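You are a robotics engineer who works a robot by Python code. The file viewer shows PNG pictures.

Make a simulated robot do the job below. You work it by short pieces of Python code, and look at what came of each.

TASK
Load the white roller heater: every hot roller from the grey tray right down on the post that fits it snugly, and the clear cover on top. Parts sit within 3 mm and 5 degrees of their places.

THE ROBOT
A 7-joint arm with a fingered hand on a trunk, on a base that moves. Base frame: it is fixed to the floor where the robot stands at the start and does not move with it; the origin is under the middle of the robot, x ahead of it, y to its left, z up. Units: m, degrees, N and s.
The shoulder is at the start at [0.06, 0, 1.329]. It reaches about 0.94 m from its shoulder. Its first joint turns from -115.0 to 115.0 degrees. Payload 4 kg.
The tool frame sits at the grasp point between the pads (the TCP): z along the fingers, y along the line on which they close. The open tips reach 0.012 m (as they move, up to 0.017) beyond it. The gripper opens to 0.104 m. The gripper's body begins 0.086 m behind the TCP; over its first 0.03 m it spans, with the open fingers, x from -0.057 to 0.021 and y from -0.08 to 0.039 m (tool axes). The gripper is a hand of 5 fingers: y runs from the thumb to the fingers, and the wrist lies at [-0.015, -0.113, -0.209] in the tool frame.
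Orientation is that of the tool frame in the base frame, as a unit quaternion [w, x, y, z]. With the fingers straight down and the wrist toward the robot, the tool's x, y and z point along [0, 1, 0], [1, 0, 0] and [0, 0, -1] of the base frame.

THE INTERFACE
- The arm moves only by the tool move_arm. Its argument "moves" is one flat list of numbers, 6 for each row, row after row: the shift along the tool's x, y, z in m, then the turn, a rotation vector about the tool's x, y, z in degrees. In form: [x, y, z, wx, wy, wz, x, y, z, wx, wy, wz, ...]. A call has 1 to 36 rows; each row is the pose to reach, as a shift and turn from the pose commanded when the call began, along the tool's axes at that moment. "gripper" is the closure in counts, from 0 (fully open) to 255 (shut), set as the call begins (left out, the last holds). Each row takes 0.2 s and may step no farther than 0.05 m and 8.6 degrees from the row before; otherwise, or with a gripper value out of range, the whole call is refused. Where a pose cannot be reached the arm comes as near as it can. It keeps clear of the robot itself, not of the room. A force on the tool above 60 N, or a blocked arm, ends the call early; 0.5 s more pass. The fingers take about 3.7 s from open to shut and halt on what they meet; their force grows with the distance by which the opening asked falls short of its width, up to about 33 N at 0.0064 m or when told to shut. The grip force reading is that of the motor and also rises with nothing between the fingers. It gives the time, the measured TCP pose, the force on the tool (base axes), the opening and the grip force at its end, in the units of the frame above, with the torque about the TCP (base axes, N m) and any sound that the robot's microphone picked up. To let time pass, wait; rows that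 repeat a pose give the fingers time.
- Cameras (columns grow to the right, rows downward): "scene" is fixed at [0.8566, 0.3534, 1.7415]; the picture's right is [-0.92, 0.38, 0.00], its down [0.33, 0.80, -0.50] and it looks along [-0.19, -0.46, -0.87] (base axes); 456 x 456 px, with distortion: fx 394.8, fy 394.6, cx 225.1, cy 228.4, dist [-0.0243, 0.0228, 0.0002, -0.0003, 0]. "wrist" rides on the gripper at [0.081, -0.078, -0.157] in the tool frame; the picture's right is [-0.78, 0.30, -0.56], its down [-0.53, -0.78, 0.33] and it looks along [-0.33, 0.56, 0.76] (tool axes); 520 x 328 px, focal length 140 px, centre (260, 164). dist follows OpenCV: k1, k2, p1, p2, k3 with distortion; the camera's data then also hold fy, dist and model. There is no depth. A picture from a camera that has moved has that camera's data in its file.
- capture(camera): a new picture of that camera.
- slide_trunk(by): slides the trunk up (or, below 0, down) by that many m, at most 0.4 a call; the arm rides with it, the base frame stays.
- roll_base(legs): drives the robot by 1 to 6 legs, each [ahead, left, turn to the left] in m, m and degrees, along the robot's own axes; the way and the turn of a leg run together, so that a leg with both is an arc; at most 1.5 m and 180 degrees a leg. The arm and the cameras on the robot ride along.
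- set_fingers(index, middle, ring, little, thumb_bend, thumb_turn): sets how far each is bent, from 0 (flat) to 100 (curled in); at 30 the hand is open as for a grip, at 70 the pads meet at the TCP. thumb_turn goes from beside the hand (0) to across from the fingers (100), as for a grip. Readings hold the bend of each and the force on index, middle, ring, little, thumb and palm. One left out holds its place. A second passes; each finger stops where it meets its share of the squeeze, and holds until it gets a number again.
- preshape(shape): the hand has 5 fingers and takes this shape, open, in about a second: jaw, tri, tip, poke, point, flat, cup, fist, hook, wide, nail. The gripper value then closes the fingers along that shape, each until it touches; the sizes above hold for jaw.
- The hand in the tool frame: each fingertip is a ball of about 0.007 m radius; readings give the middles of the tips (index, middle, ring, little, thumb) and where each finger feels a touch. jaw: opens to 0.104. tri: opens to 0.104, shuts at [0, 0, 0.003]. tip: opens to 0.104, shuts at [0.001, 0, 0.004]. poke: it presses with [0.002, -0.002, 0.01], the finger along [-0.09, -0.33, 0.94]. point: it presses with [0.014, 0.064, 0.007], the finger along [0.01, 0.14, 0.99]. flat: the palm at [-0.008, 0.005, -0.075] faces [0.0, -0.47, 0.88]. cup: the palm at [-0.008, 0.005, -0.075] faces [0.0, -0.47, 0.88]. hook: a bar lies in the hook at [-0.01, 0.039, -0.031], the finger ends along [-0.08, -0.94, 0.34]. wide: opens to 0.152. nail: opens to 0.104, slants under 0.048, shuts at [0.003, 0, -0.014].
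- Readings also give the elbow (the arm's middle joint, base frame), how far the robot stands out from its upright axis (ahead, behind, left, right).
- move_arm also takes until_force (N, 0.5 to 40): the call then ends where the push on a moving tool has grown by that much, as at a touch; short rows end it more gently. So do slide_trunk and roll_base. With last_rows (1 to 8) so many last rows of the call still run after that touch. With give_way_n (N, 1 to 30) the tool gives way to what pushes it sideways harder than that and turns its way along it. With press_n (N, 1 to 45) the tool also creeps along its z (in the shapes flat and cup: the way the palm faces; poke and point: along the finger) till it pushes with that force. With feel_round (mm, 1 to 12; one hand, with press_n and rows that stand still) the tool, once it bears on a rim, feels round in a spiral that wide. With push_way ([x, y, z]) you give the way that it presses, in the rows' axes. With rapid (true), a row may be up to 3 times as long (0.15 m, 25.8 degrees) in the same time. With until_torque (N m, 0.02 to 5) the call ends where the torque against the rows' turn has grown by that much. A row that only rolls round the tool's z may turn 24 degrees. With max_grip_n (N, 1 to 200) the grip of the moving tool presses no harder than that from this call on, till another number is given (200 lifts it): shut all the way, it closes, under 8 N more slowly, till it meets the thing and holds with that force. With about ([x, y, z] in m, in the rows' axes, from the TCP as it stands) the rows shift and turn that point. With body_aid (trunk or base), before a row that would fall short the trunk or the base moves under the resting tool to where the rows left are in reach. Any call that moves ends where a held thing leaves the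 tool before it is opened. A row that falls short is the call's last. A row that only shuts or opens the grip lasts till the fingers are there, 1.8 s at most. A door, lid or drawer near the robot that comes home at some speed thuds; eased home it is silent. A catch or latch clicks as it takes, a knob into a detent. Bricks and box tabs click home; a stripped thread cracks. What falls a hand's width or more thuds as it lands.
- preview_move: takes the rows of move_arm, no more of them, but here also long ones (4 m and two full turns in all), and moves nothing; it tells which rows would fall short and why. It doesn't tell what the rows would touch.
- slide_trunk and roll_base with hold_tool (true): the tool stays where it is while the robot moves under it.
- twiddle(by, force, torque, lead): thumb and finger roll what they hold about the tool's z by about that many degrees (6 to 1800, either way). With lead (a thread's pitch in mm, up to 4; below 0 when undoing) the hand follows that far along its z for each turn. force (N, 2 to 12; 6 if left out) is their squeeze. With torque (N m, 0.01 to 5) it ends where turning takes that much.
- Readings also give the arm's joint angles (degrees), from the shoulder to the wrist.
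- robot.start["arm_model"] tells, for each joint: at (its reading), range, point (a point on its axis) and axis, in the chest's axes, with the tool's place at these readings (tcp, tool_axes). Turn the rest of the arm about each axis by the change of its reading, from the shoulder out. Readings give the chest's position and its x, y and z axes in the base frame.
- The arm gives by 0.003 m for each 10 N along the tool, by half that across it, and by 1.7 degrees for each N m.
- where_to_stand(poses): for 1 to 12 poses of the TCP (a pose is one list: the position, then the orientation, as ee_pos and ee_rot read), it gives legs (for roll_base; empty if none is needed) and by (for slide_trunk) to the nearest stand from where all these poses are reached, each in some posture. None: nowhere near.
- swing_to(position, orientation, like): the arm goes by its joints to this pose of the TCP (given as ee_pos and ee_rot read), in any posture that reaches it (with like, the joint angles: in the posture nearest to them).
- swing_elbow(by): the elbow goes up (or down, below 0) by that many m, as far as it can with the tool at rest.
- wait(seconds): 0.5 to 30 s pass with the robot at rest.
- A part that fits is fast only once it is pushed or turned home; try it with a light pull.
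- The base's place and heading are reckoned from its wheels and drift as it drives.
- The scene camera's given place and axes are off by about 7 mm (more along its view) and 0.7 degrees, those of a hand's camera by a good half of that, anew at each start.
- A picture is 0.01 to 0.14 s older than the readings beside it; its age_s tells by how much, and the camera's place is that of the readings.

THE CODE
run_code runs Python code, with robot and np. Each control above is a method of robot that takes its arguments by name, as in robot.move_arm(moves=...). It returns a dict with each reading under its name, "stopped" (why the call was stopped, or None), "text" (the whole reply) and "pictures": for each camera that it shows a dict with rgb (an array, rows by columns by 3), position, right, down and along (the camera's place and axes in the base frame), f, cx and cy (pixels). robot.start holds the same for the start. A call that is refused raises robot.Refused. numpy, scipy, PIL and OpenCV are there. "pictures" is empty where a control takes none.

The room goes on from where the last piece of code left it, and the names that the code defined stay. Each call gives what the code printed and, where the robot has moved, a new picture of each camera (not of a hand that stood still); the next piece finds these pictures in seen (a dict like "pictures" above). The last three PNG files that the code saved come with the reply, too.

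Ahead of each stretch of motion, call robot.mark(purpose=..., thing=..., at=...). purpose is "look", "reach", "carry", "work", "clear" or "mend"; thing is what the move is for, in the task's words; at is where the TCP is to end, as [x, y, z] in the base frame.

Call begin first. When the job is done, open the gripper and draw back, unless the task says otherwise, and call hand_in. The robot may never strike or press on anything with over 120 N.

Request:
begin()

```text
The code runs in /workdir/runs/start0.
time_s: 0.0
ee_pos: [0.2385, -0.247, 1.1488]
ee_rot: [-0.001, 0.707, 0.707, 0.001]
contact_force: [-0.6, 0.4, -0.6]
wrist_torque: [-0.01, 0.02, -0.02]
grip_width: 0.1039
finger_force: 0.0
shape: jaw
bend: [30.0, 30.0, 30.0, 30.0, 30.0, 97.0]
finger forces: [0.1, 0.1, 0.0, 0.0, 0.0, 0.1]
fingertips: [[0.0054, 0.0582, 0.0027], [-0.0116, 0.0588, 0.0041], [-0.0279, 0.0587, -0.0002], [-0.0432, 0.0571, -0.0192], [0.0001, -0.0593, 0.0023]]
joint angles: [81.4, 16.7, 5.7, 134.5, -115.4, -38.3, 48.2]
elbow: [0.0753, -0.101, 1.6674]
trunk travel left (down, up): [-0.909, 0.081]
robot x, y, heading: [0.0002, 0.0021, 0.1]
stands out: [0.315, 0.276, 0.276, 0.321]
chest position: [-0.0001, -0.0004, 1.3289]
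chest axes: [[1.0, 0.0, -0.0003], [0.0, 1.0, 0.0002], [0.0003, -0.0002, 1.0]]
at 0 s; pictures: scene, wrist
```

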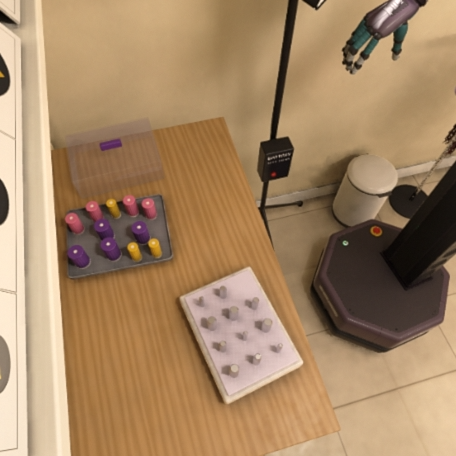

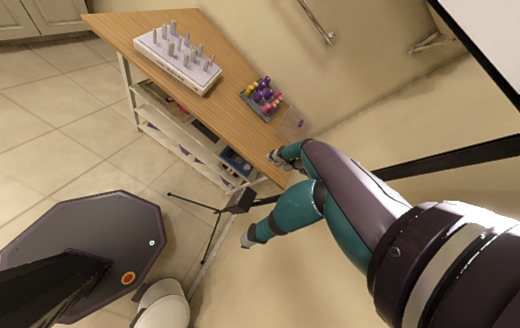

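```python
from PIL import Image
import cv2
print(robot.start.keys())
print(robot.start['arm_model'])
for k,p in robot.start['pictures'].items():
    print(k,{a:b for a,b in p.items() if a!='rgb'})
def crop(p,box,s,name,interp=Image.BICUBIC):
    im=Image.fromarray(p['rgb'] if isinstance(p,dict) else p).crop(box)
    im=im.resize((im.width*s,im.height*s),interp); im.save(name)
P=robot.start['pictures']
crop(P['scene'],(50,110,190,290),6,'a.png')
crop(P['scene'],(165,255,315,415),6,'b.png')
crop(P['wrist'],(120,0,320,150),5,'c.png')
```

```text
dict_keys(['stopped', 'text', 'time_s', 'ee_pos', 'ee_rot', 'contact_force', 'wrist_torque', 'grip_width', 'finger_force', 'shape', 'bend', 'finger forces', 'fingertips', 'joint angles', 'elbow', 'trunk travel left (down, up)', 'robot x, y, heading', 'stands out', 'chest position', 'chest axes', 'pictures', 'arm_model'])
{'at': [81.38, 16.72, 5.73, 134.45, -115.36, -38.34, 48.25], 'range': [[-112.0, 112.0], [-18.0, 155.0], [-147.0, 147.0], [2.0, 152.0], [-164.0, 164.0], [-115.0, 115.0], [-172.0, 172.0]], 'point': [[0.0597, 0.0003, -0.0999], [0.0596, 0.0003, 0.0001], [0.0641, -0.0295, 0.1007], [0.0746, -0.0992, 0.3354], [0.0906, -0.151, 0.2374], [0.1245, -0.2612, 0.0292], [0.1666, -0.2612, -0.0267]], 'axis': [[0.0003, -0.0002, -1.0], [0.9887, 0.15, 0.0002], [0.0429, -0.2842, 0.9578], [0.9694, 0.2437, 0.0289], [0.1425, -0.4629, -0.8749], [-0.5957, 0.6658, -0.4493], [0.602, -0.0001, -0.7985]], 'slides': [False, False, False, False, False, False, False], 'tcp': [0.238, -0.2462, -0.18], 'tool_axes': [[-0.0001, 1.0, -0.0002], [1.0, 0.0001, 0.0003], [0.0003, -0.0002, -1.0]]}
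scene {'position': array([0.8566, 0.3534, 1.7415]), 'right': array([-0.9249,  0.3802,  0.    ]), 'down': array([ 0.3292,  0.8009, -0.5001]), 'along': array([-0.1901, -0.4626, -0.8659]), 'f': 394.8, 'cx': 225.1, 'cy': 228.4, 'fy': 394.6, 'dist': array([-0.0243,  0.0228,  0.0002, -0.0003,  0.    ]), 'model': 'radial', 'age_s': 0.031}
wrist {'position': array([ 0.1618, -0.1649,  1.3051]), 'right': array([ 0.2961, -0.7765,  0.5562]), 'down': array([-0.777 , -0.5345, -0.3327]), 'along': array([ 0.5556, -0.3336, -0.7616]), 'f': 140.2, 'cx': 260.0, 'cy': 164.0, 'age_s': 0.029}
at 0 s; pictures: a.png, b.png, c.png
```

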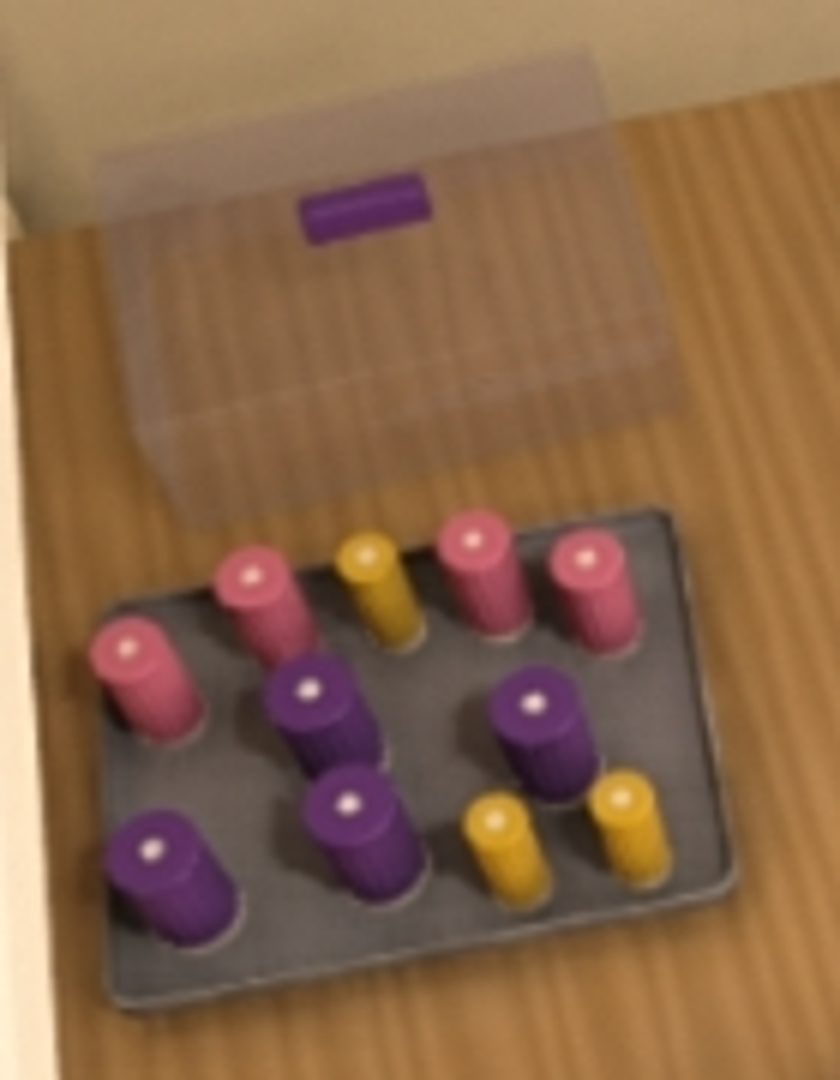

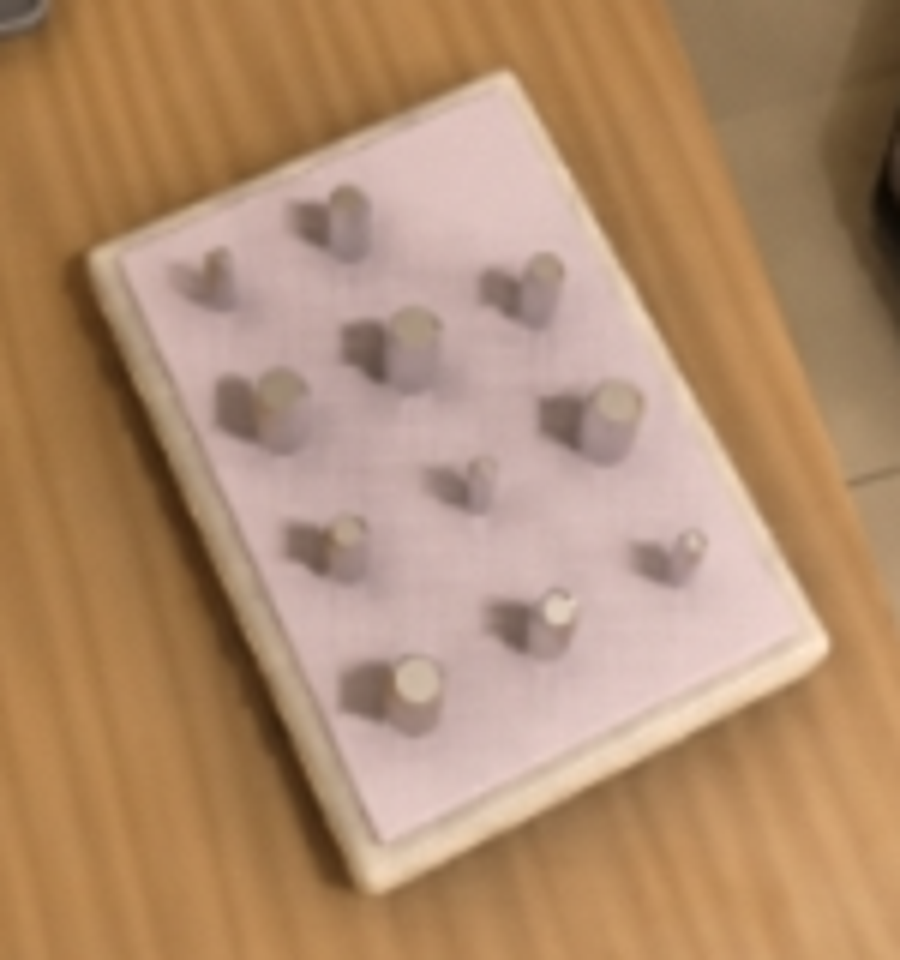

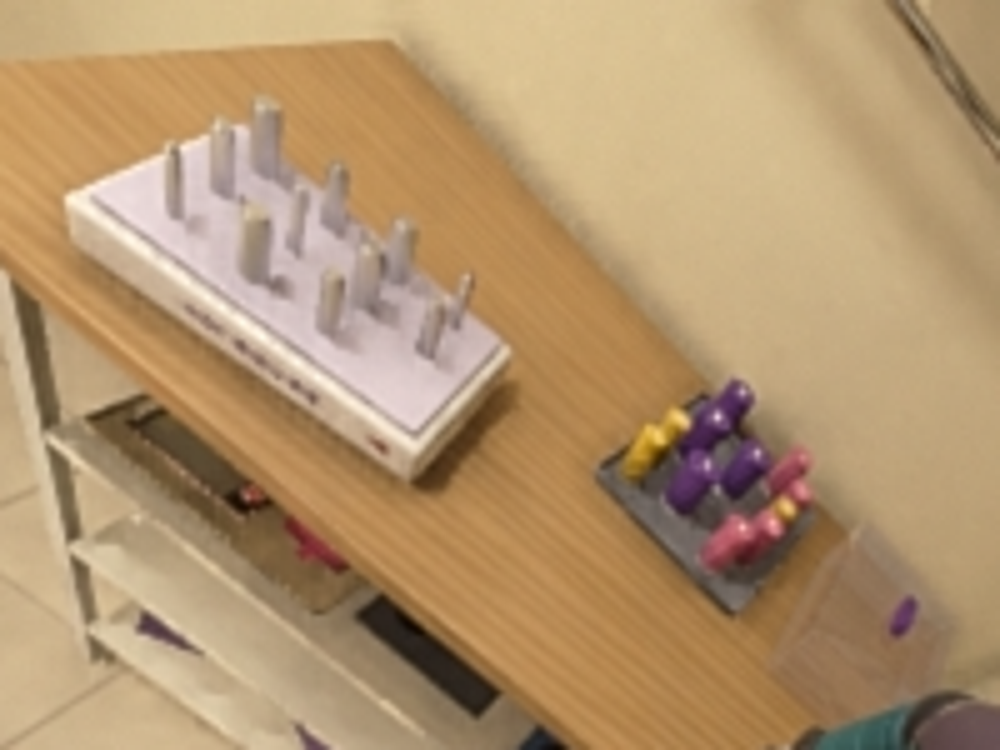

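```python
def avg(cam,n=12):
    acc=None
    for i in range(n):
        p=robot.capture(camera=cam)['pictures'][cam]
        acc=p['rgb'].astype(float) if acc is None else acc+p['rgb']
    q=dict(p); q['f32']=acc/n; q['rgb']=np.clip(acc/n+.5,0,255).astype(np.uint8); return q
S0=avg('scene'); W0=avg('wrist')
print({a:b for a,b in W0.items() if a not in('rgb','f32')})
from PIL import ImageDraw
def zoom(p,box,s,name,pts=None,grid=10,lines=None,gain=None):
    a=p['f32'] if 'f32' in p else p['rgb'].astype(float)
    x0,y0,x1,y1=box
    a=a[y0:y1,x0:x1].astype(np.float32)
    if gain is not None:
        m=a.mean((0,1)); a=(a-m)*gain+128
    b=cv2.resize(a,None,fx=s,fy=s,interpolation=cv2.INTER_CUBIC)
    im=Image.fromarray(np.clip(b,0,255).astype(np.uint8)); d=ImageDraw.Draw(im)
    T=lambda u,v:((u-x0+.5)*s-.5,(v-y0+.5)*s-.5)
    if grid:
        for u in range((x0//grid+1)*grid,x1,grid):
            X=T(u,0)[0]; d.line([X,0,X,8],fill=(0,255,255)); d.text((X+2,8),str(u),fill=(0,255,255))
        for v in range((y0//grid+1)*grid,y1,grid):
            Y=T(0,v)[1]; d.line([0,Y,8,Y],fill=(0,255,255)); d.text((10,Y-4),str(v),fill=(0,255,255))
    if pts is not None:
        for u,v in pts:
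            X,Y=T(u,v); d.line([X-4,Y,X+4,Y],fill=(0,255,0)); d.line([X,Y-4,X,Y+4],fill=(0,255,0))
    if lines is not None:
        for L in lines: d.line([T(*q) for q in L],fill=(0,255,0))
    im.save(name)
zoom(S0,(55,185,185,285),8,'a.png')
zoom(S0,(170,260,310,410),7,'b.png')
zoom(W0,(125,10,235,105),9,'c.png')
```

```text
{'position': array([ 0.1618, -0.1649,  1.3051]), 'right': array([ 0.2961, -0.7765,  0.5562]), 'down': array([-0.777 , -0.5345, -0.3327]), 'along': array([ 0.5556, -0.3336, -0.7616]), 'f': 140.2, 'cx': 260.0, 'cy': 164.0, 'age_s': 0.029}
at 0 s; pictures: a.png, b.png, c.png
```

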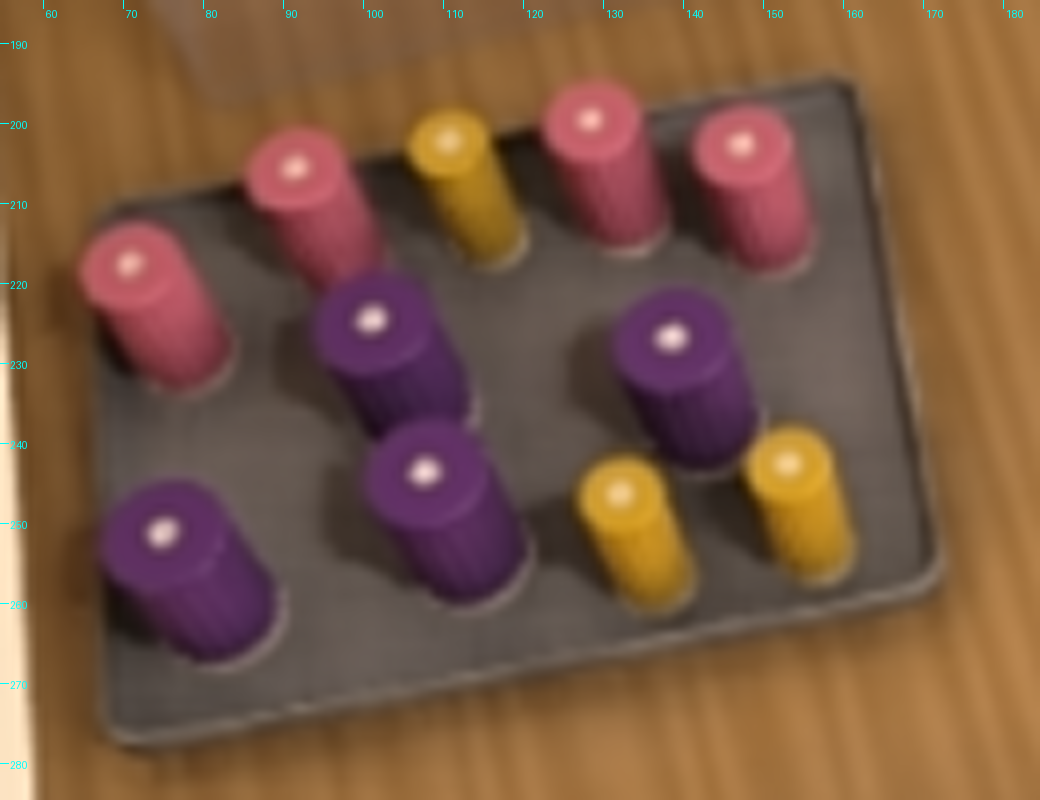

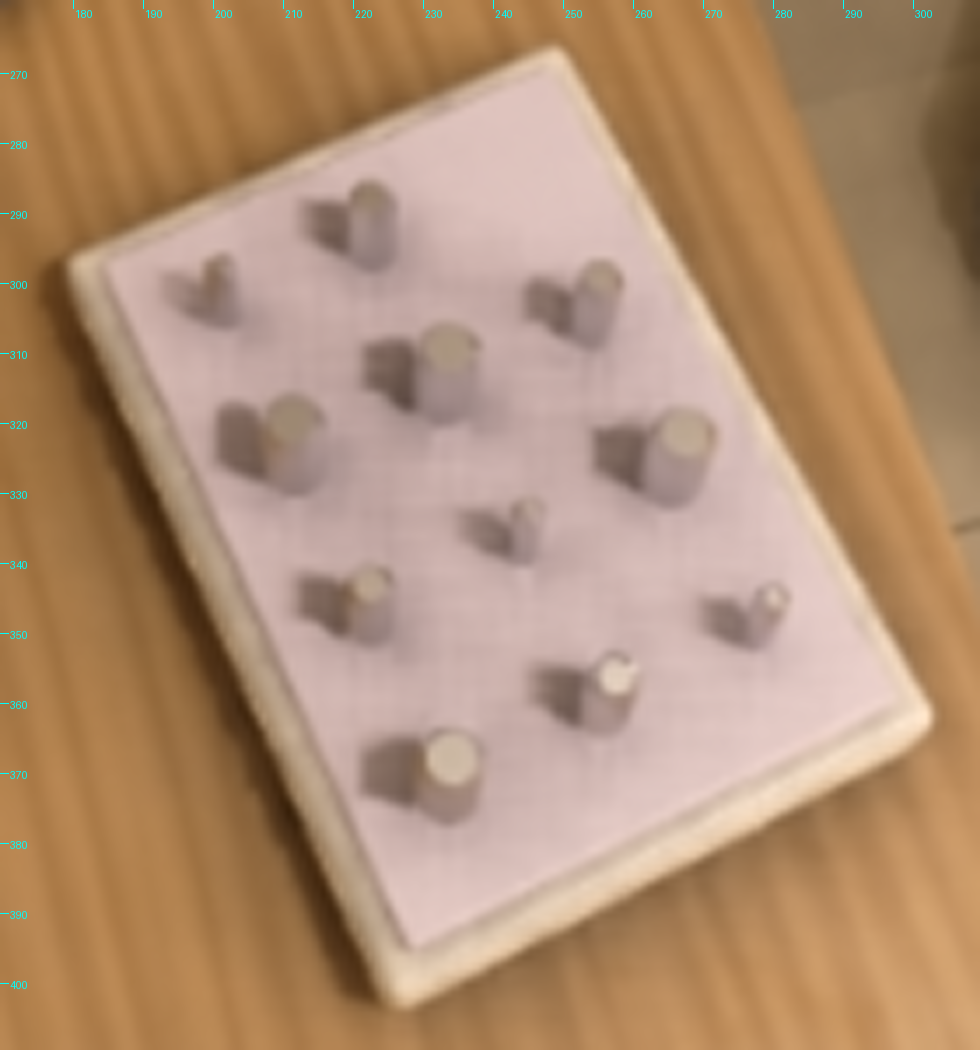

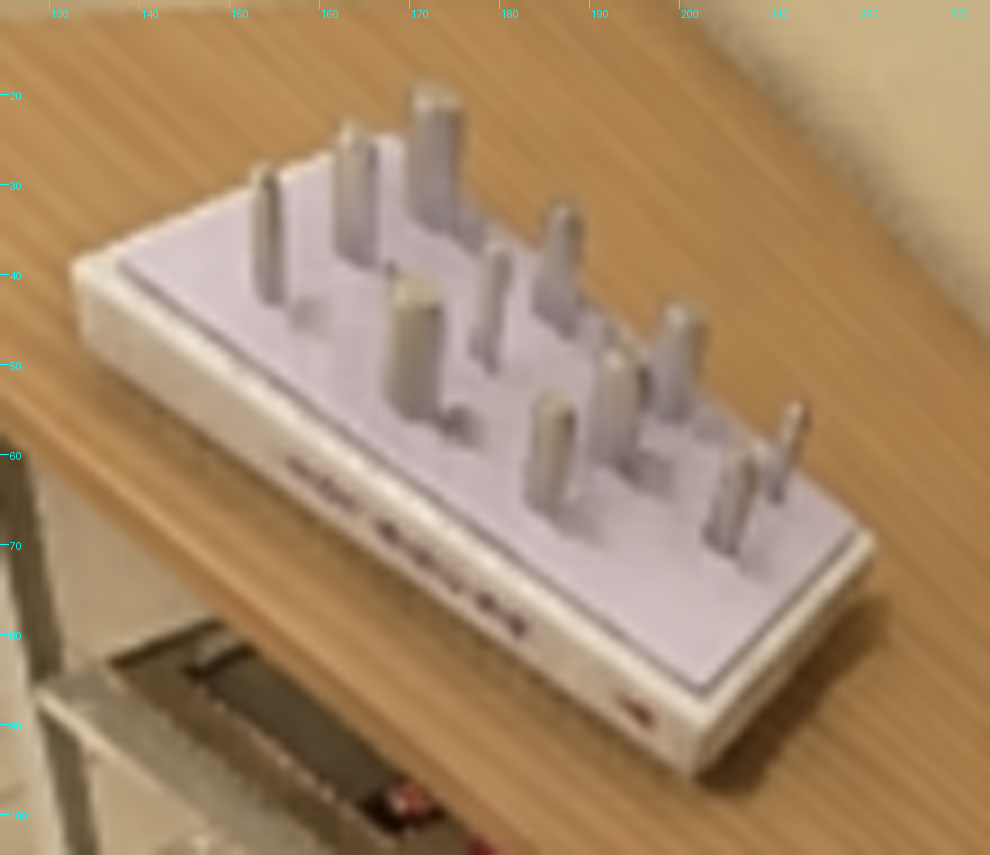

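```python
from scipy.spatial.transform import Rotation as Rot
from scipy.optimize import least_squares
np.set_printoptions(precision=4,suppress=True,linewidth=150)
def camR(p):
    M=np.array([p['right'],p['down'],p['along']]).T
    U,_,Vt=np.linalg.svd(M); return U@Vt
def proj(p,X):
    X=np.asarray(X,float); c=(X-np.array(p['position']))@camR(p)
    x=c[...,0]/c[...,2]; y=c[...,1]/c[...,2]
    if 'dist' in p:
        k1,k2,p1,p2,k3=p['dist']; r2=x*x+y*y; g=1+k1*r2+k2*r2**2+k3*r2**3
        x,y=x*g+2*p1*x*y+p2*(r2+2*x*x), y*g+p1*(r2+2*y*y)+2*p2*x*y
    return np.stack([p['f']*x+p['cx'],p.get('fy',p['f'])*y+p['cy']],-1)
def ray(p,uv):
    K=np.array([[p['f'],0,p['cx']],[0,p.get('fy',p['f']),p['cy']],[0,0,1.]])
    n=cv2.undistortPoints(np.array([[uv]],float),K,np.array(p.get('dist',np.zeros(5))))[0,0]
    d=camR(p)@np.array([n[0],n[1],1]); return np.array(p['position']),d/np.linalg.norm(d)
def onz(p,uv,z):
    o,d=ray(p,uv); return o+d*(z-o[2])/d[2]
def tri(obs):
    A=np.zeros((3,3));b=np.zeros(3)
    for p,uv in obs:
        o,d=ray(p,uv); M=np.eye(3)-np.outer(d,d); A+=M;b+=M@o
    X=np.linalg.solve(A,b); return X,[proj(p,X)-uv for p,uv in obs]
def un(box,s,X,Y): return ((X+.5)/s-.5+box[0],(Y+.5)/s-.5+box[1])
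sb=(170,260);wb=(125,10)
post_s={'S1':(220,266),'M1':(370,198),'M2':(602,278),'L1':(294,419),'L2':(450,347),'L3':(686,433),'S2':(529,509),'M3':(370,583),'S3':(773,598),'M4':(617,675),'L4':(452,757)}
post_w={'S1':(797,405),'M1':(742,452),'M2':(558,400),'L1':(682,309),'L2':(622,352),'L3':(418,286),'S2':(497,246),'M3':(564,207),'S3':(266,170),'M4':(354,128),'L4':(436,94)}
for k in post_s:
    X,e=tri([(S0,un(sb,7,*post_s[k])),(W0,un(wb,9,*post_w[k]))]); print(k,X,e)
for a,b in [((553,62),(702,692)),((102,270),(857,528)),((413,948),None),((900,700),(117,263))]:
    if b: print(tri([(S0,un(sb,7,*a)),(W0,un(wb,9,*b))]))
print(tri([(S0,un(sb,7,935,715)),(W0,un(wb,9,72,265))]))
zoom(W0,(230,65,320,150),10,'a.png')
zoom(S0,(55,105,185,215),8,'b.png',gain=2.5)
```

```text
S1 [0.7912 0.0428 0.8953] [array([-1.4518, -1.3425]), array([-1.109, -0.283])]
M1 [0.7374 0.0401 0.8946] [array([-1.2002, -1.0469]), array([-0.9626, -0.247 ])]
M2 [0.68   0.0932 0.8961] [array([-1.795, -1.324]), array([-1.5256, -0.483 ])]
L1 [0.7875 0.0992 0.8955] [array([-1.423, -1.198]), array([-1.0789, -0.3386])]
L2 [0.7335 0.0962 0.8957] [array([-1.4954, -1.182 ]), array([-1.1982, -0.3794])]
L3 [0.6774 0.1496 0.8971] [array([-1.9737, -1.3136]), array([-1.7074, -0.6443])]
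S2 [0.7319 0.1522 0.8957] [array([-1.9983, -1.446 ]), array([-1.6152, -0.6123])]
M3 [0.7852 0.1549 0.8956] [array([-1.7477, -1.3548]), array([-1.3297, -0.5007])]
S3 [0.6746 0.2056 0.8956] [array([-2.057 , -1.2453]), array([-1.8337, -0.7968])]
M4 [0.7279 0.2084 0.8969] [array([-2.0161, -1.334 ]), array([-1.6698, -0.7361])]
L4 [0.7826 0.2111 0.8969] [array([-2.0796, -1.4937]), array([-1.6067, -0.7091])]
(array([ 0.6516, -0.0015,  0.8455]), [array([-1.4205, -1.1787]), array([-1.2157, -0.2448])])
(array([0.825 , 0.0087, 0.8423]), [array([-1.6018, -1.5726]), array([-1.1805, -0.248 ])])
(array([0.6408, 0.24  , 0.8427]), [array([-2.4119, -1.3259]), array([-2.2455, -0.918 ])])
(array([0.631 , 0.2484, 0.8373]), [array([-2.0864, -1.1111]), array([-1.9804, -0.8057])])
at 0 s; pictures: a.png, b.png
```

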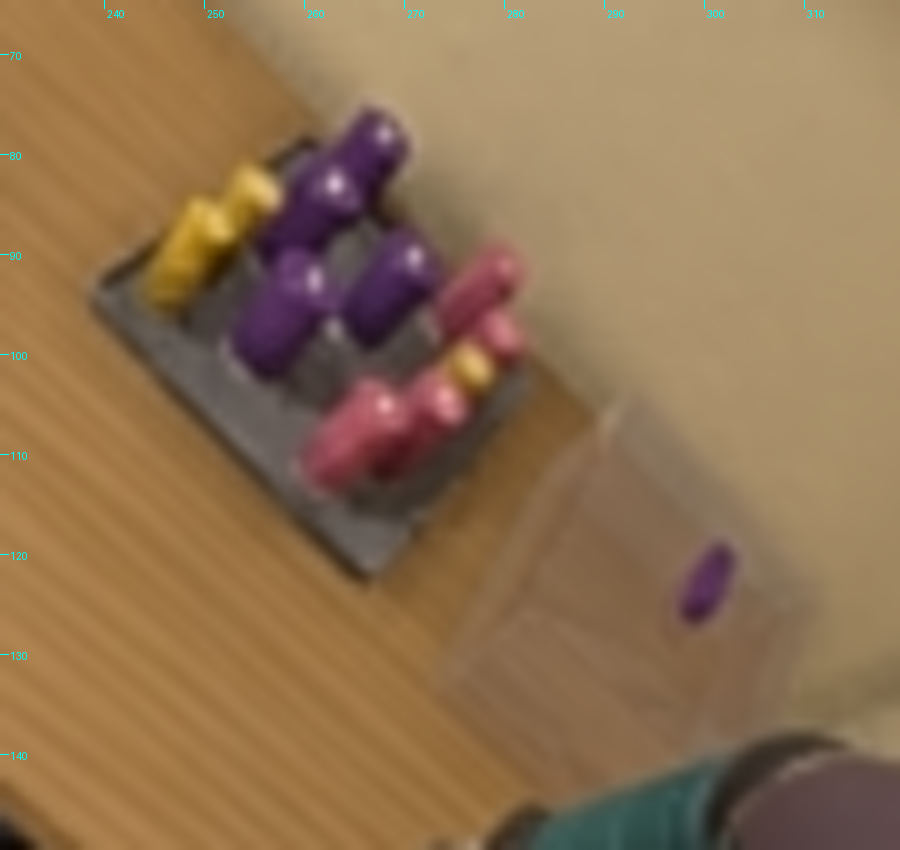

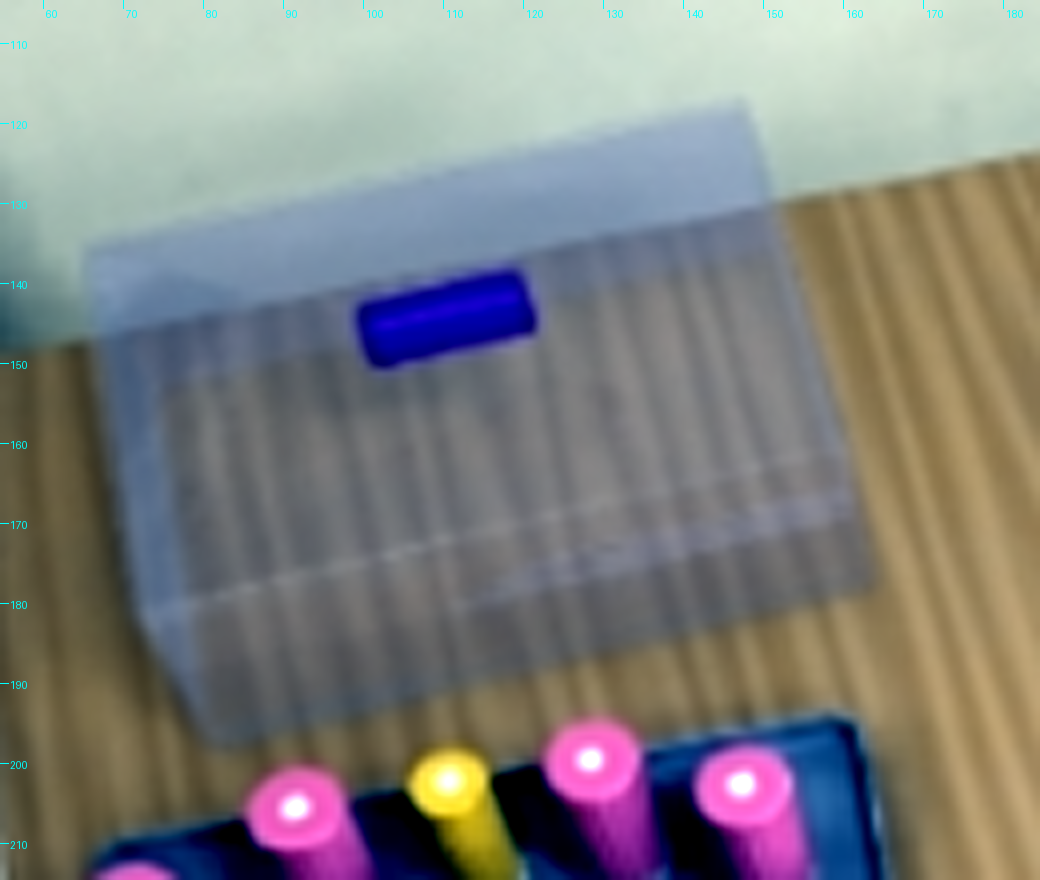

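```python
rs={'P1':(130,264),'P2':(295,168),'Y1':(449,141),'P3':(590,120),'P4':(741,144),'V1':(371,320),'V2':(671,336),'V3':(162,532),'V4':(425,471),'Y2':(620,493),'Y3':(788,463)}
rw={'P1':(506,265),'P2':(505,333),'Y1':(471,367),'P3':(447,402),'P4':(386,404),'V1':(415,257),'V2':(314,279),'V3':(385,133),'V4':(335,184),'Y2':(262,186),'Y3':(216,222)}
R0={}
for k in rs:
    X,e=tri([(S0,un((55,185),8,*rs[k])),(W0,un((230,65),10,*rw[k]))]); print(k,X,e); R0[k]=X
print('handle',tri([(S0,un((55,105),8,446,317)),(W0,un((230,65),10,708,584))]))
print('cover corner',tri([(S0,un((55,105),8,877,586)),(W0,un((230,65),10,437,682))]))
print('cover top',tri([(S0,un((55,105),8,138,614)),(W0,un((230,65),10,628,397))]))
print('cover top',tri([(S0,un((55,105),8,84,245)),(W0,un((230,65),10,818,600))]))
print('tray',tri([(S0,un((55,185),8,942,580)),(W0,un((230,65),10,90,290))]),tri([(S0,un((55,185),8,853,75)),(W0,un((230,65),10,368,585))]))
for uv in [(223,117),(340,430),(52,150),(70,455)]: print('table',onz(S0,uv,0.805))
for XY in [(84,245),(745,99),(138,614),(845,447)]: print('covertop',onz(S0,un((55,105),8,*XY),0.885))
for XY in [(205,748),(877,586)]: print('coverbot',onz(S0,un((55,105),8,*XY),0.805))
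print('pole',onz(S0,(263,207),0.05), tri([(S0,(276,158)),(W0,(240,200))]))
zoom(S0,(0,0,456,456),2,'a.png',grid=50); zoom(W0,(0,0,520,328),2,'b.png',grid=50)
```

```text
P1 [ 1.0263 -0.3055  0.8632] [array([-0.9668, -1.5634]), array([-0.7721, -0.0117])]
P2 [ 0.9676 -0.3222  0.8631] [array([-0.9332, -1.5553]), array([-0.8007, -0.0155])]
Y1 [ 0.9171 -0.3123  0.8625] [array([-0.7372, -1.2124]), array([-0.6535, -0.0173])]
P3 [ 0.8715 -0.3053  0.8625] [array([-1.1862, -1.9528]), array([-1.0956, -0.0423])]
P4 [ 0.8273 -0.2741  0.8654] [array([-1.1789, -1.8448]), array([-1.0944, -0.0552])]
V1 [ 0.9578 -0.253   0.8645] [array([-0.9697, -1.4764]), array([-0.7846, -0.0303])]
V2 [ 0.8697 -0.21    0.8655] [array([-1.1098, -1.5767]), array([-0.9293, -0.0617])]
V3 [ 1.0366 -0.2026  0.8644] [array([-1.1027, -1.5778]), array([-0.7974, -0.0379])]
V4 [ 0.9554 -0.1932  0.8642] [array([-1.2405, -1.7489]), array([-0.9546, -0.0613])]
Y2 [ 0.9007 -0.1616  0.8656] [array([-1.3521, -1.8075]), array([-1.0598, -0.0918])]
Y3 [ 0.8489 -0.1529  0.8644] [array([-1.4504, -1.8799]), array([-1.1744, -0.1153])]
handle (array([ 0.8671, -0.4871,  0.892 ]), [array([-0.7168, -1.6118]), array([-0.8611, -0.0113])])
cover corner (array([ 0.7528, -0.3848,  0.8041]), [array([-1.174 , -2.0414]), array([-1.2367, -0.0668])])
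cover top (array([ 0.9982, -0.4124,  0.8725]), [array([-0.5418, -1.0068]), array([-0.4958,  0.0026])])
cover top (array([ 0.9836, -0.5969,  0.869 ]), [array([-0.7173, -1.6946]), array([-0.8242, -0.0044])])
tray (array([ 0.8143, -0.1218,  0.8096]), [array([-1.1953, -1.3824]), array([-0.9359, -0.112 ])]) (array([ 0.7788, -0.3269,  0.8067]), [array([-0.7396, -1.1593]), array([-0.7083, -0.0363])])
table [ 0.4968 -0.54    0.805 ]
table [0.6132 0.4036 0.805 ]
table [ 1.0416 -0.6121  0.805 ]
table [1.1529 0.2316 0.805 ]
covertop [ 0.9806 -0.5719  0.885 ]
covertop [ 0.7365 -0.5502  0.885 ]
covertop [ 0.9955 -0.3974  0.885 ]
covertop [ 0.7526 -0.3753  0.885 ]
coverbot [ 0.998  -0.3985  0.805 ]
coverbot [ 0.752  -0.3755  0.805 ]
pole [ 0.2581 -0.5934  0.05  ] (array([ 0.3642, -0.3955,  0.7024]), [array([-0.6683, -0.8454]), array([-0.7982, -0.0039])])
at 0 s; pictures: a.png, b.png
```

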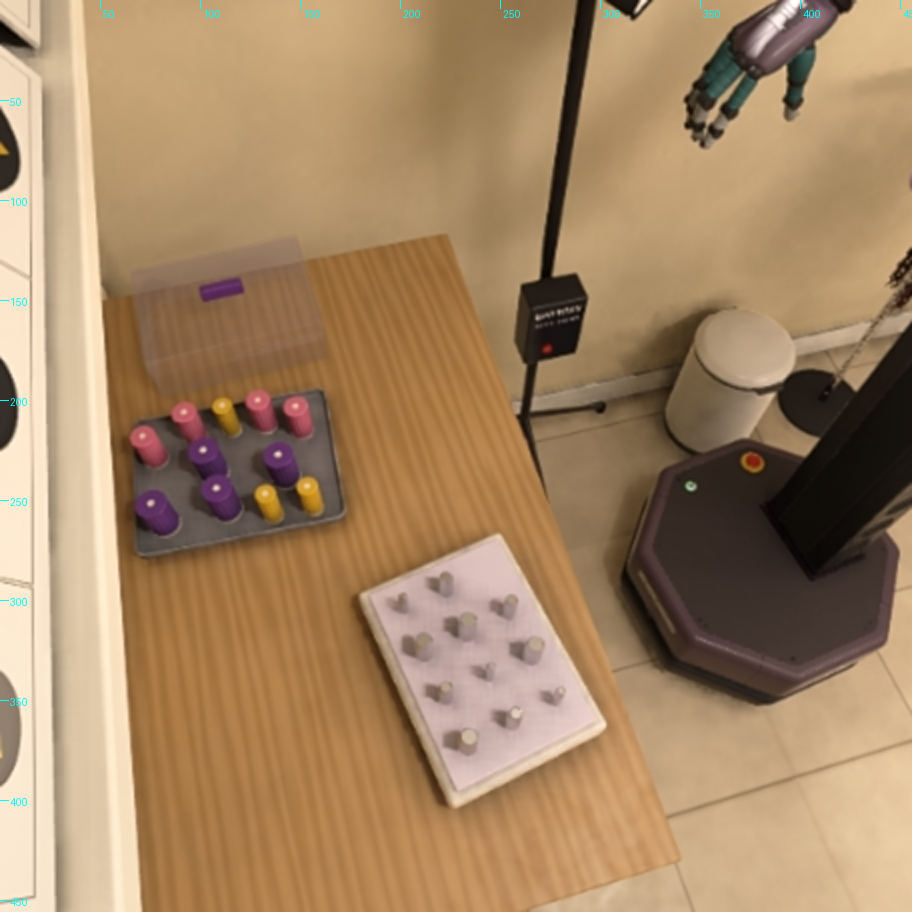

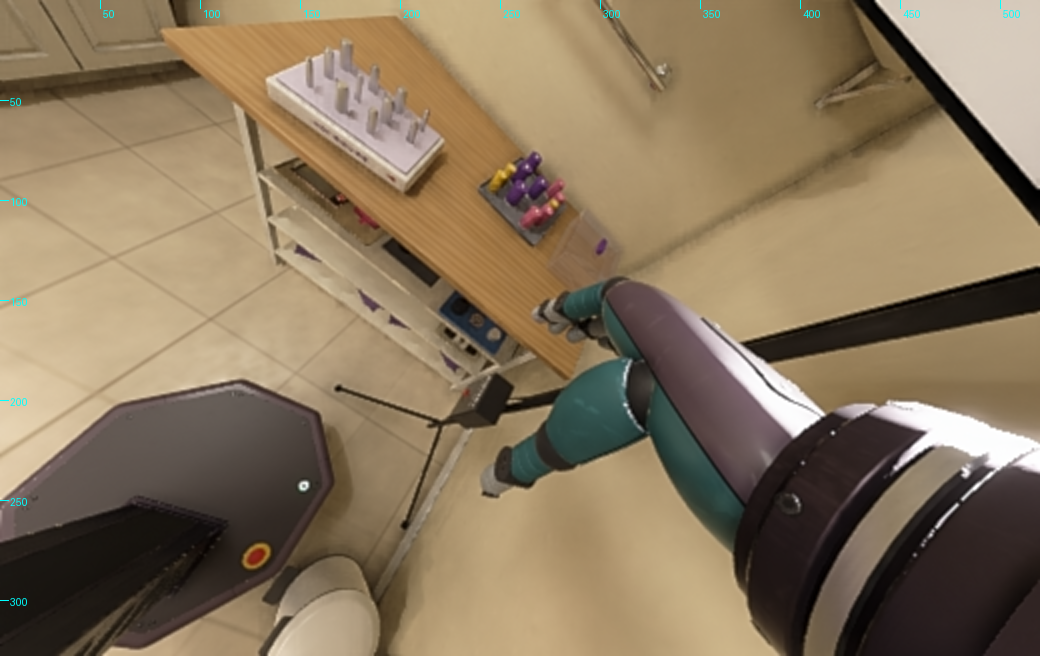

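```python
w2=lambda X,Y:un((0,0),2,X,Y)
for n,XY,z in [('foot1',(338,388),0.01),('foot2',(405,525),0.01),('tleg1',(278,263),0),('tleg2',(452,386),0),('wallbase',(470,440),0),('wallbase',(378,590),0)]: print(n,onz(W0,w2(*XY),z))
print('foot2 scene',onz(S0,w2(601,407),0.01))
print('hub',tri([(S0,w2(526,414)),(W0,w2(440,423))]))
print('table corner',tri([(S0,w2(447,234)),(W0,w2(574,379))]),tri([(S0,w2(681,859)),(W0,w2(161,28))]))
print('green',tri([(S0,w2(691,486)),(W0,w2(304,486))]),'red',tri([(S0,w2(753,461)),(W0,w2(257,556))]))
for XY in [(245,380),(322,411),(334,478),(272,580),(150,645),(112,404)]: print('base',onz(W0,w2(*XY),0.25))
# lamp corner: scene ray vs wrist edge plane
o,d=ray(S0,w2(634,20)); ow,d1=ray(W0,w2(855,0)); _,d2=ray(W0,w2(1039,222)); n=np.cross(d1,d2)
print('lamp corner',o+d*((ow-o)@n)/(d@n))
o,d=ray(S0,w2(584,10)); ow,d1=ray(W0,w2(760,349)); _,d2=ray(W0,w2(1039,290)); n=np.cross(d1,d2)
print('pole',o+d*((ow-o)@n)/(d@n))
for XY in [(855,0),(1039,222),(1039,0),(660,75),(590,0),(820,103),(880,70)]: print(XY,ray(W0,w2(*XY))[1])
for XY in [(395,15),(520,150),(580,212)]: print('back edge',onz(W0,w2(*XY),0.8))
zoom(W0,(270,0,520,150),4,'a.png',grid=50); zoom(W0,(110,60,310,280),4,'b.png',grid=50)
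```

```text
foot1 [ 0.3766 -0.1016  0.01  ]
foot2 [ 0.0445 -0.5758  0.01  ]
tleg1 [0.7007 0.3536 0.    ]
tleg2 [ 0.5996 -0.5075  0.    ]
wallbase [ 0.4156 -0.6984  0.    ]
wallbase [-0.146  -0.5864  0.    ]
foot2 scene [ 0.0523 -0.5627  0.01  ]
hub (array([ 0.3582, -0.4383,  0.3311]), [array([-0.1183, -0.115 ]), array([-0.1089,  0.0081])])
table corner (array([ 0.4912, -0.5619,  0.7976]), [array([-1.1637, -2.95  ]), array([-2.071 , -0.2646])]) (array([0.6148, 0.3986, 0.7999]), [array([-2.6974, -1.2373]), array([-2.9464, -1.3953])])
green (array([ 0.0752, -0.1891,  0.2369]), [array([-0.6452, -0.298 ]), array([-0.6774,  0.2057])]) red (array([-0.0815, -0.1888,  0.2412]), [array([-0.5521, -0.1846]), array([-0.6793,  0.3075])])
base [0.2558 0.0903 0.25  ]
base [ 0.2606 -0.1154  0.25  ]
base [ 0.117  -0.2472  0.25  ]
base [-0.1125 -0.2497  0.25  ]
base [-0.2398 -0.1147  0.25  ]
base [0.1079 0.2503 0.25  ]
lamp corner [ 0.4555 -0.2044  1.3423]
pole [ 0.3608 -0.4385  1.2035]
(855, 0) [ 0.9337 -0.3253  0.1497]
(1039, 222) [ 0.6545 -0.7333  0.1841]
(1039, 0) [ 0.8366 -0.4751  0.2728]
(660, 75) [ 0.978  -0.1647 -0.1281]
(590, 0) [ 0.9866  0.0642 -0.15  ]
(820, 103) [ 0.8964 -0.4391  0.0599]
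(880, 70) [ 0.8835 -0.4475  0.1381]
back edge [1.1835 0.3188 0.8   ]
back edge [ 1.1244 -0.1575  0.8   ]
back edge [ 1.1026 -0.4411  0.8   ]
at 0 s; pictures: a.png, b.png
```

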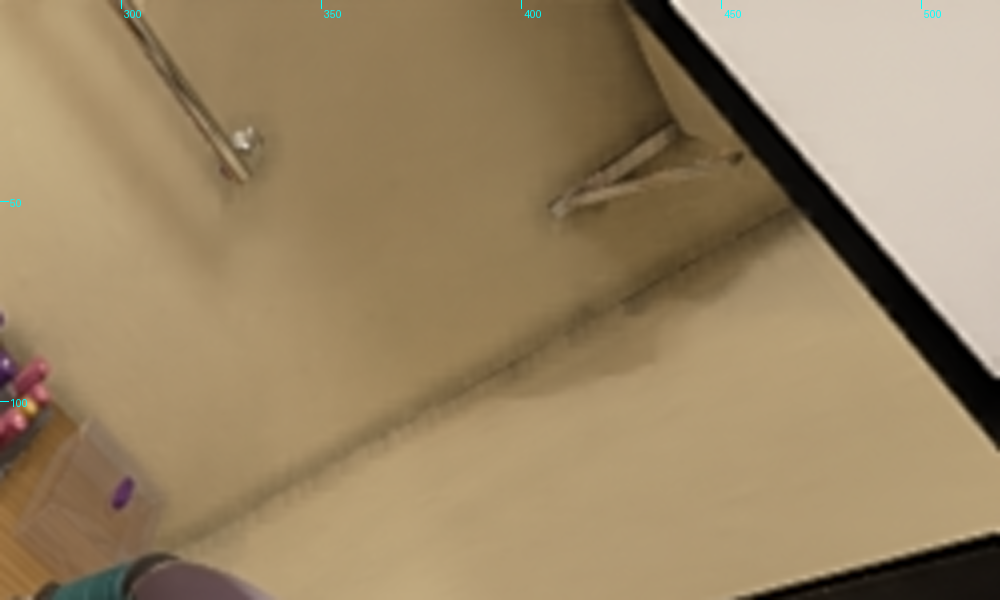

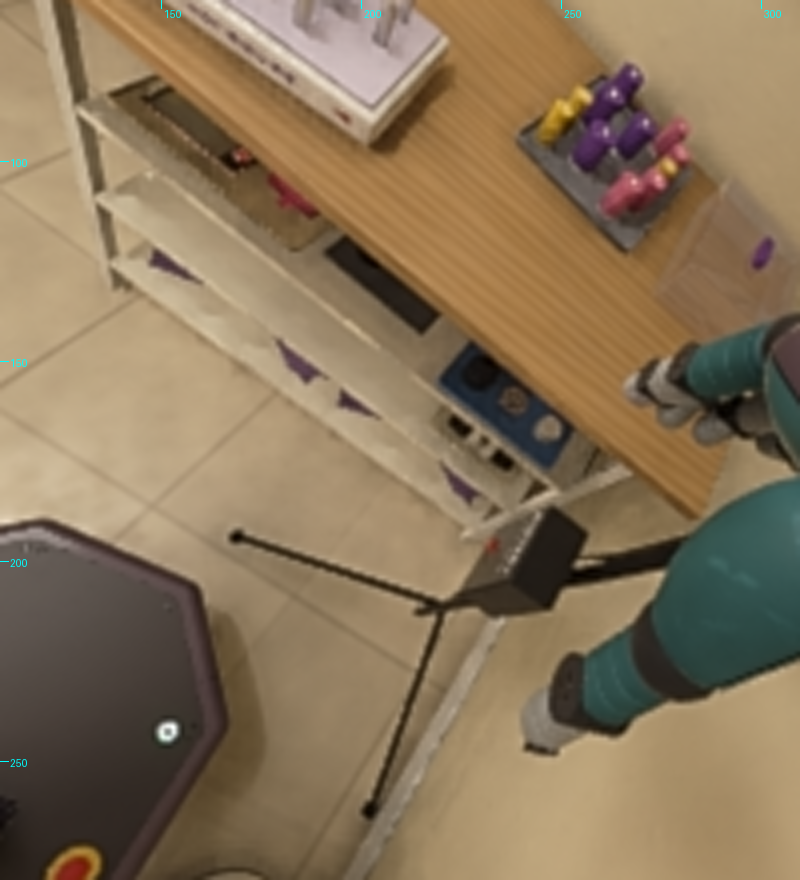

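```python
def Rdown(yaw,tx=0,ty=0):
    a=np.radians(yaw); y=np.array([np.cos(a),np.sin(a),0]); z=np.array([0,0,-1.]); 
    return np.array([np.cross(y,z),y,z]).T@Rot.from_rotvec(np.radians([tx,ty,0])).as_matrix()
def q_of(R):
    x,y,z,w=Rot.from_matrix(R).as_quat(); return [w,x,y,z]
def R_of(q): return Rot.from_quat([q[1],q[2],q[3],q[0]]).as_matrix()
Rz=lambda a:Rot.from_euler('z',a,degrees=True).as_matrix()
PO={k:tri([(S0,un(sb,7,*post_s[k])),(W0,un(wb,9,*post_w[k]))])[0] for k in post_s}
def test(base,dz,p,R):
    B=Rz(base[2]); pp=B.T@(np.array(p)-[base[0],base[1],dz]); 
    r=robot.where_to_stand(poses=[list(map(float,list(pp)+q_of(B.T@R)))])
    return r
base=(0.37,0.215,-52)
r=test(base,-0.18,PO['S3'],Rdown(-42)); print(r)
for dz in (-0.12,-0.18,-0.25):
    print('dz',dz)
    for n,p,R in [('S3',PO['S3'],Rdown(-42)),('S3up',PO['S3']+[0,0,.07],Rdown(-42)),('L3',PO['L3'],Rdown(-42)),('L3up',PO['L3']+[0,0,.07],Rdown(-42)),('M2',PO['M2'],Rdown(-42)),('P1',R0['P1']-[0,0,.012],Rdown(-42)),('V3',R0['V3']-[0,0,.012],Rdown(-42)),('cov',[.867,-.487,.89],Rdown(-95)),('cov10',[.867,-.487,.89],Rdown(-95,-10)),('covput',[.733,.125,.93],Rdown(3)),('covput10',[.733,.125,.93],Rdown(3,-10)),('covput10up',[.733,.125,1.01],Rdown(3,-10))]:
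        r=test(base,dz,p,R); print(n,r.get('legs'),r.get('by'))
for XY in [(0,78),(180,55)]: print(onz(W0,w2(*XY),0))
```

```text
{'stopped': None, 'text': 'legs: []\nby: -0.2', 'legs': [], 'by': -0.2, 'pictures': {}}
dz -0.12
S3 [] -0.2
S3up [] -0.1
L3 [] -0.3
L3up [] -0.2
M2 [[-0.075, 0.075, 0.0]] 0.0
P1 [[0.15, 0.15, 0.0]] 0.0
V3 [[0.075, 0.075, 0.0]] 0.0
cov [[0.225, 0.225, 0.0]] 0.0
cov10 [[0.15, 0.15, 0.0]] 0.0
covput [] 0.0
covput10 [] 0.0
covput10up [] -0.2
dz -0.18
S3 [] -0.2
S3up [] -0.1
L3 [] -0.2
L3up [] -0.1
M2 [] -0.2
P1 [[0.15, 0.15, 0.0]] 0.0
V3 [[0.075, 0.0, 0.0]] 0.0
cov [[0.15, 0.15, 0.0]] 0.0
cov10 [[0.15, 0.15, 0.0]] 0.0
covput [] 0.0
covput10 [] -0.2
covput10up [] -0.1
dz -0.25
S3 [] -0.1
S3up [] 0.0
L3 [] -0.1
L3up [] -0.1
M2 [] -0.1
P1 [[0.15, 0.15, 0.0]] 0.0
V3 [[0.075, 0.0, 0.0]] 0.0
cov [[0.15, 0.15, 0.0]] 0.0
cov10 [[0.15, 0.15, 0.0]] 0.0
covput [] 0.0
covput10 [] -0.1
covput10up [] 0.0
[0.7722 1.2174 0.    ]
[1.2808 1.1616 0.    ]
at 0 s; pictures: scene, wrist
```

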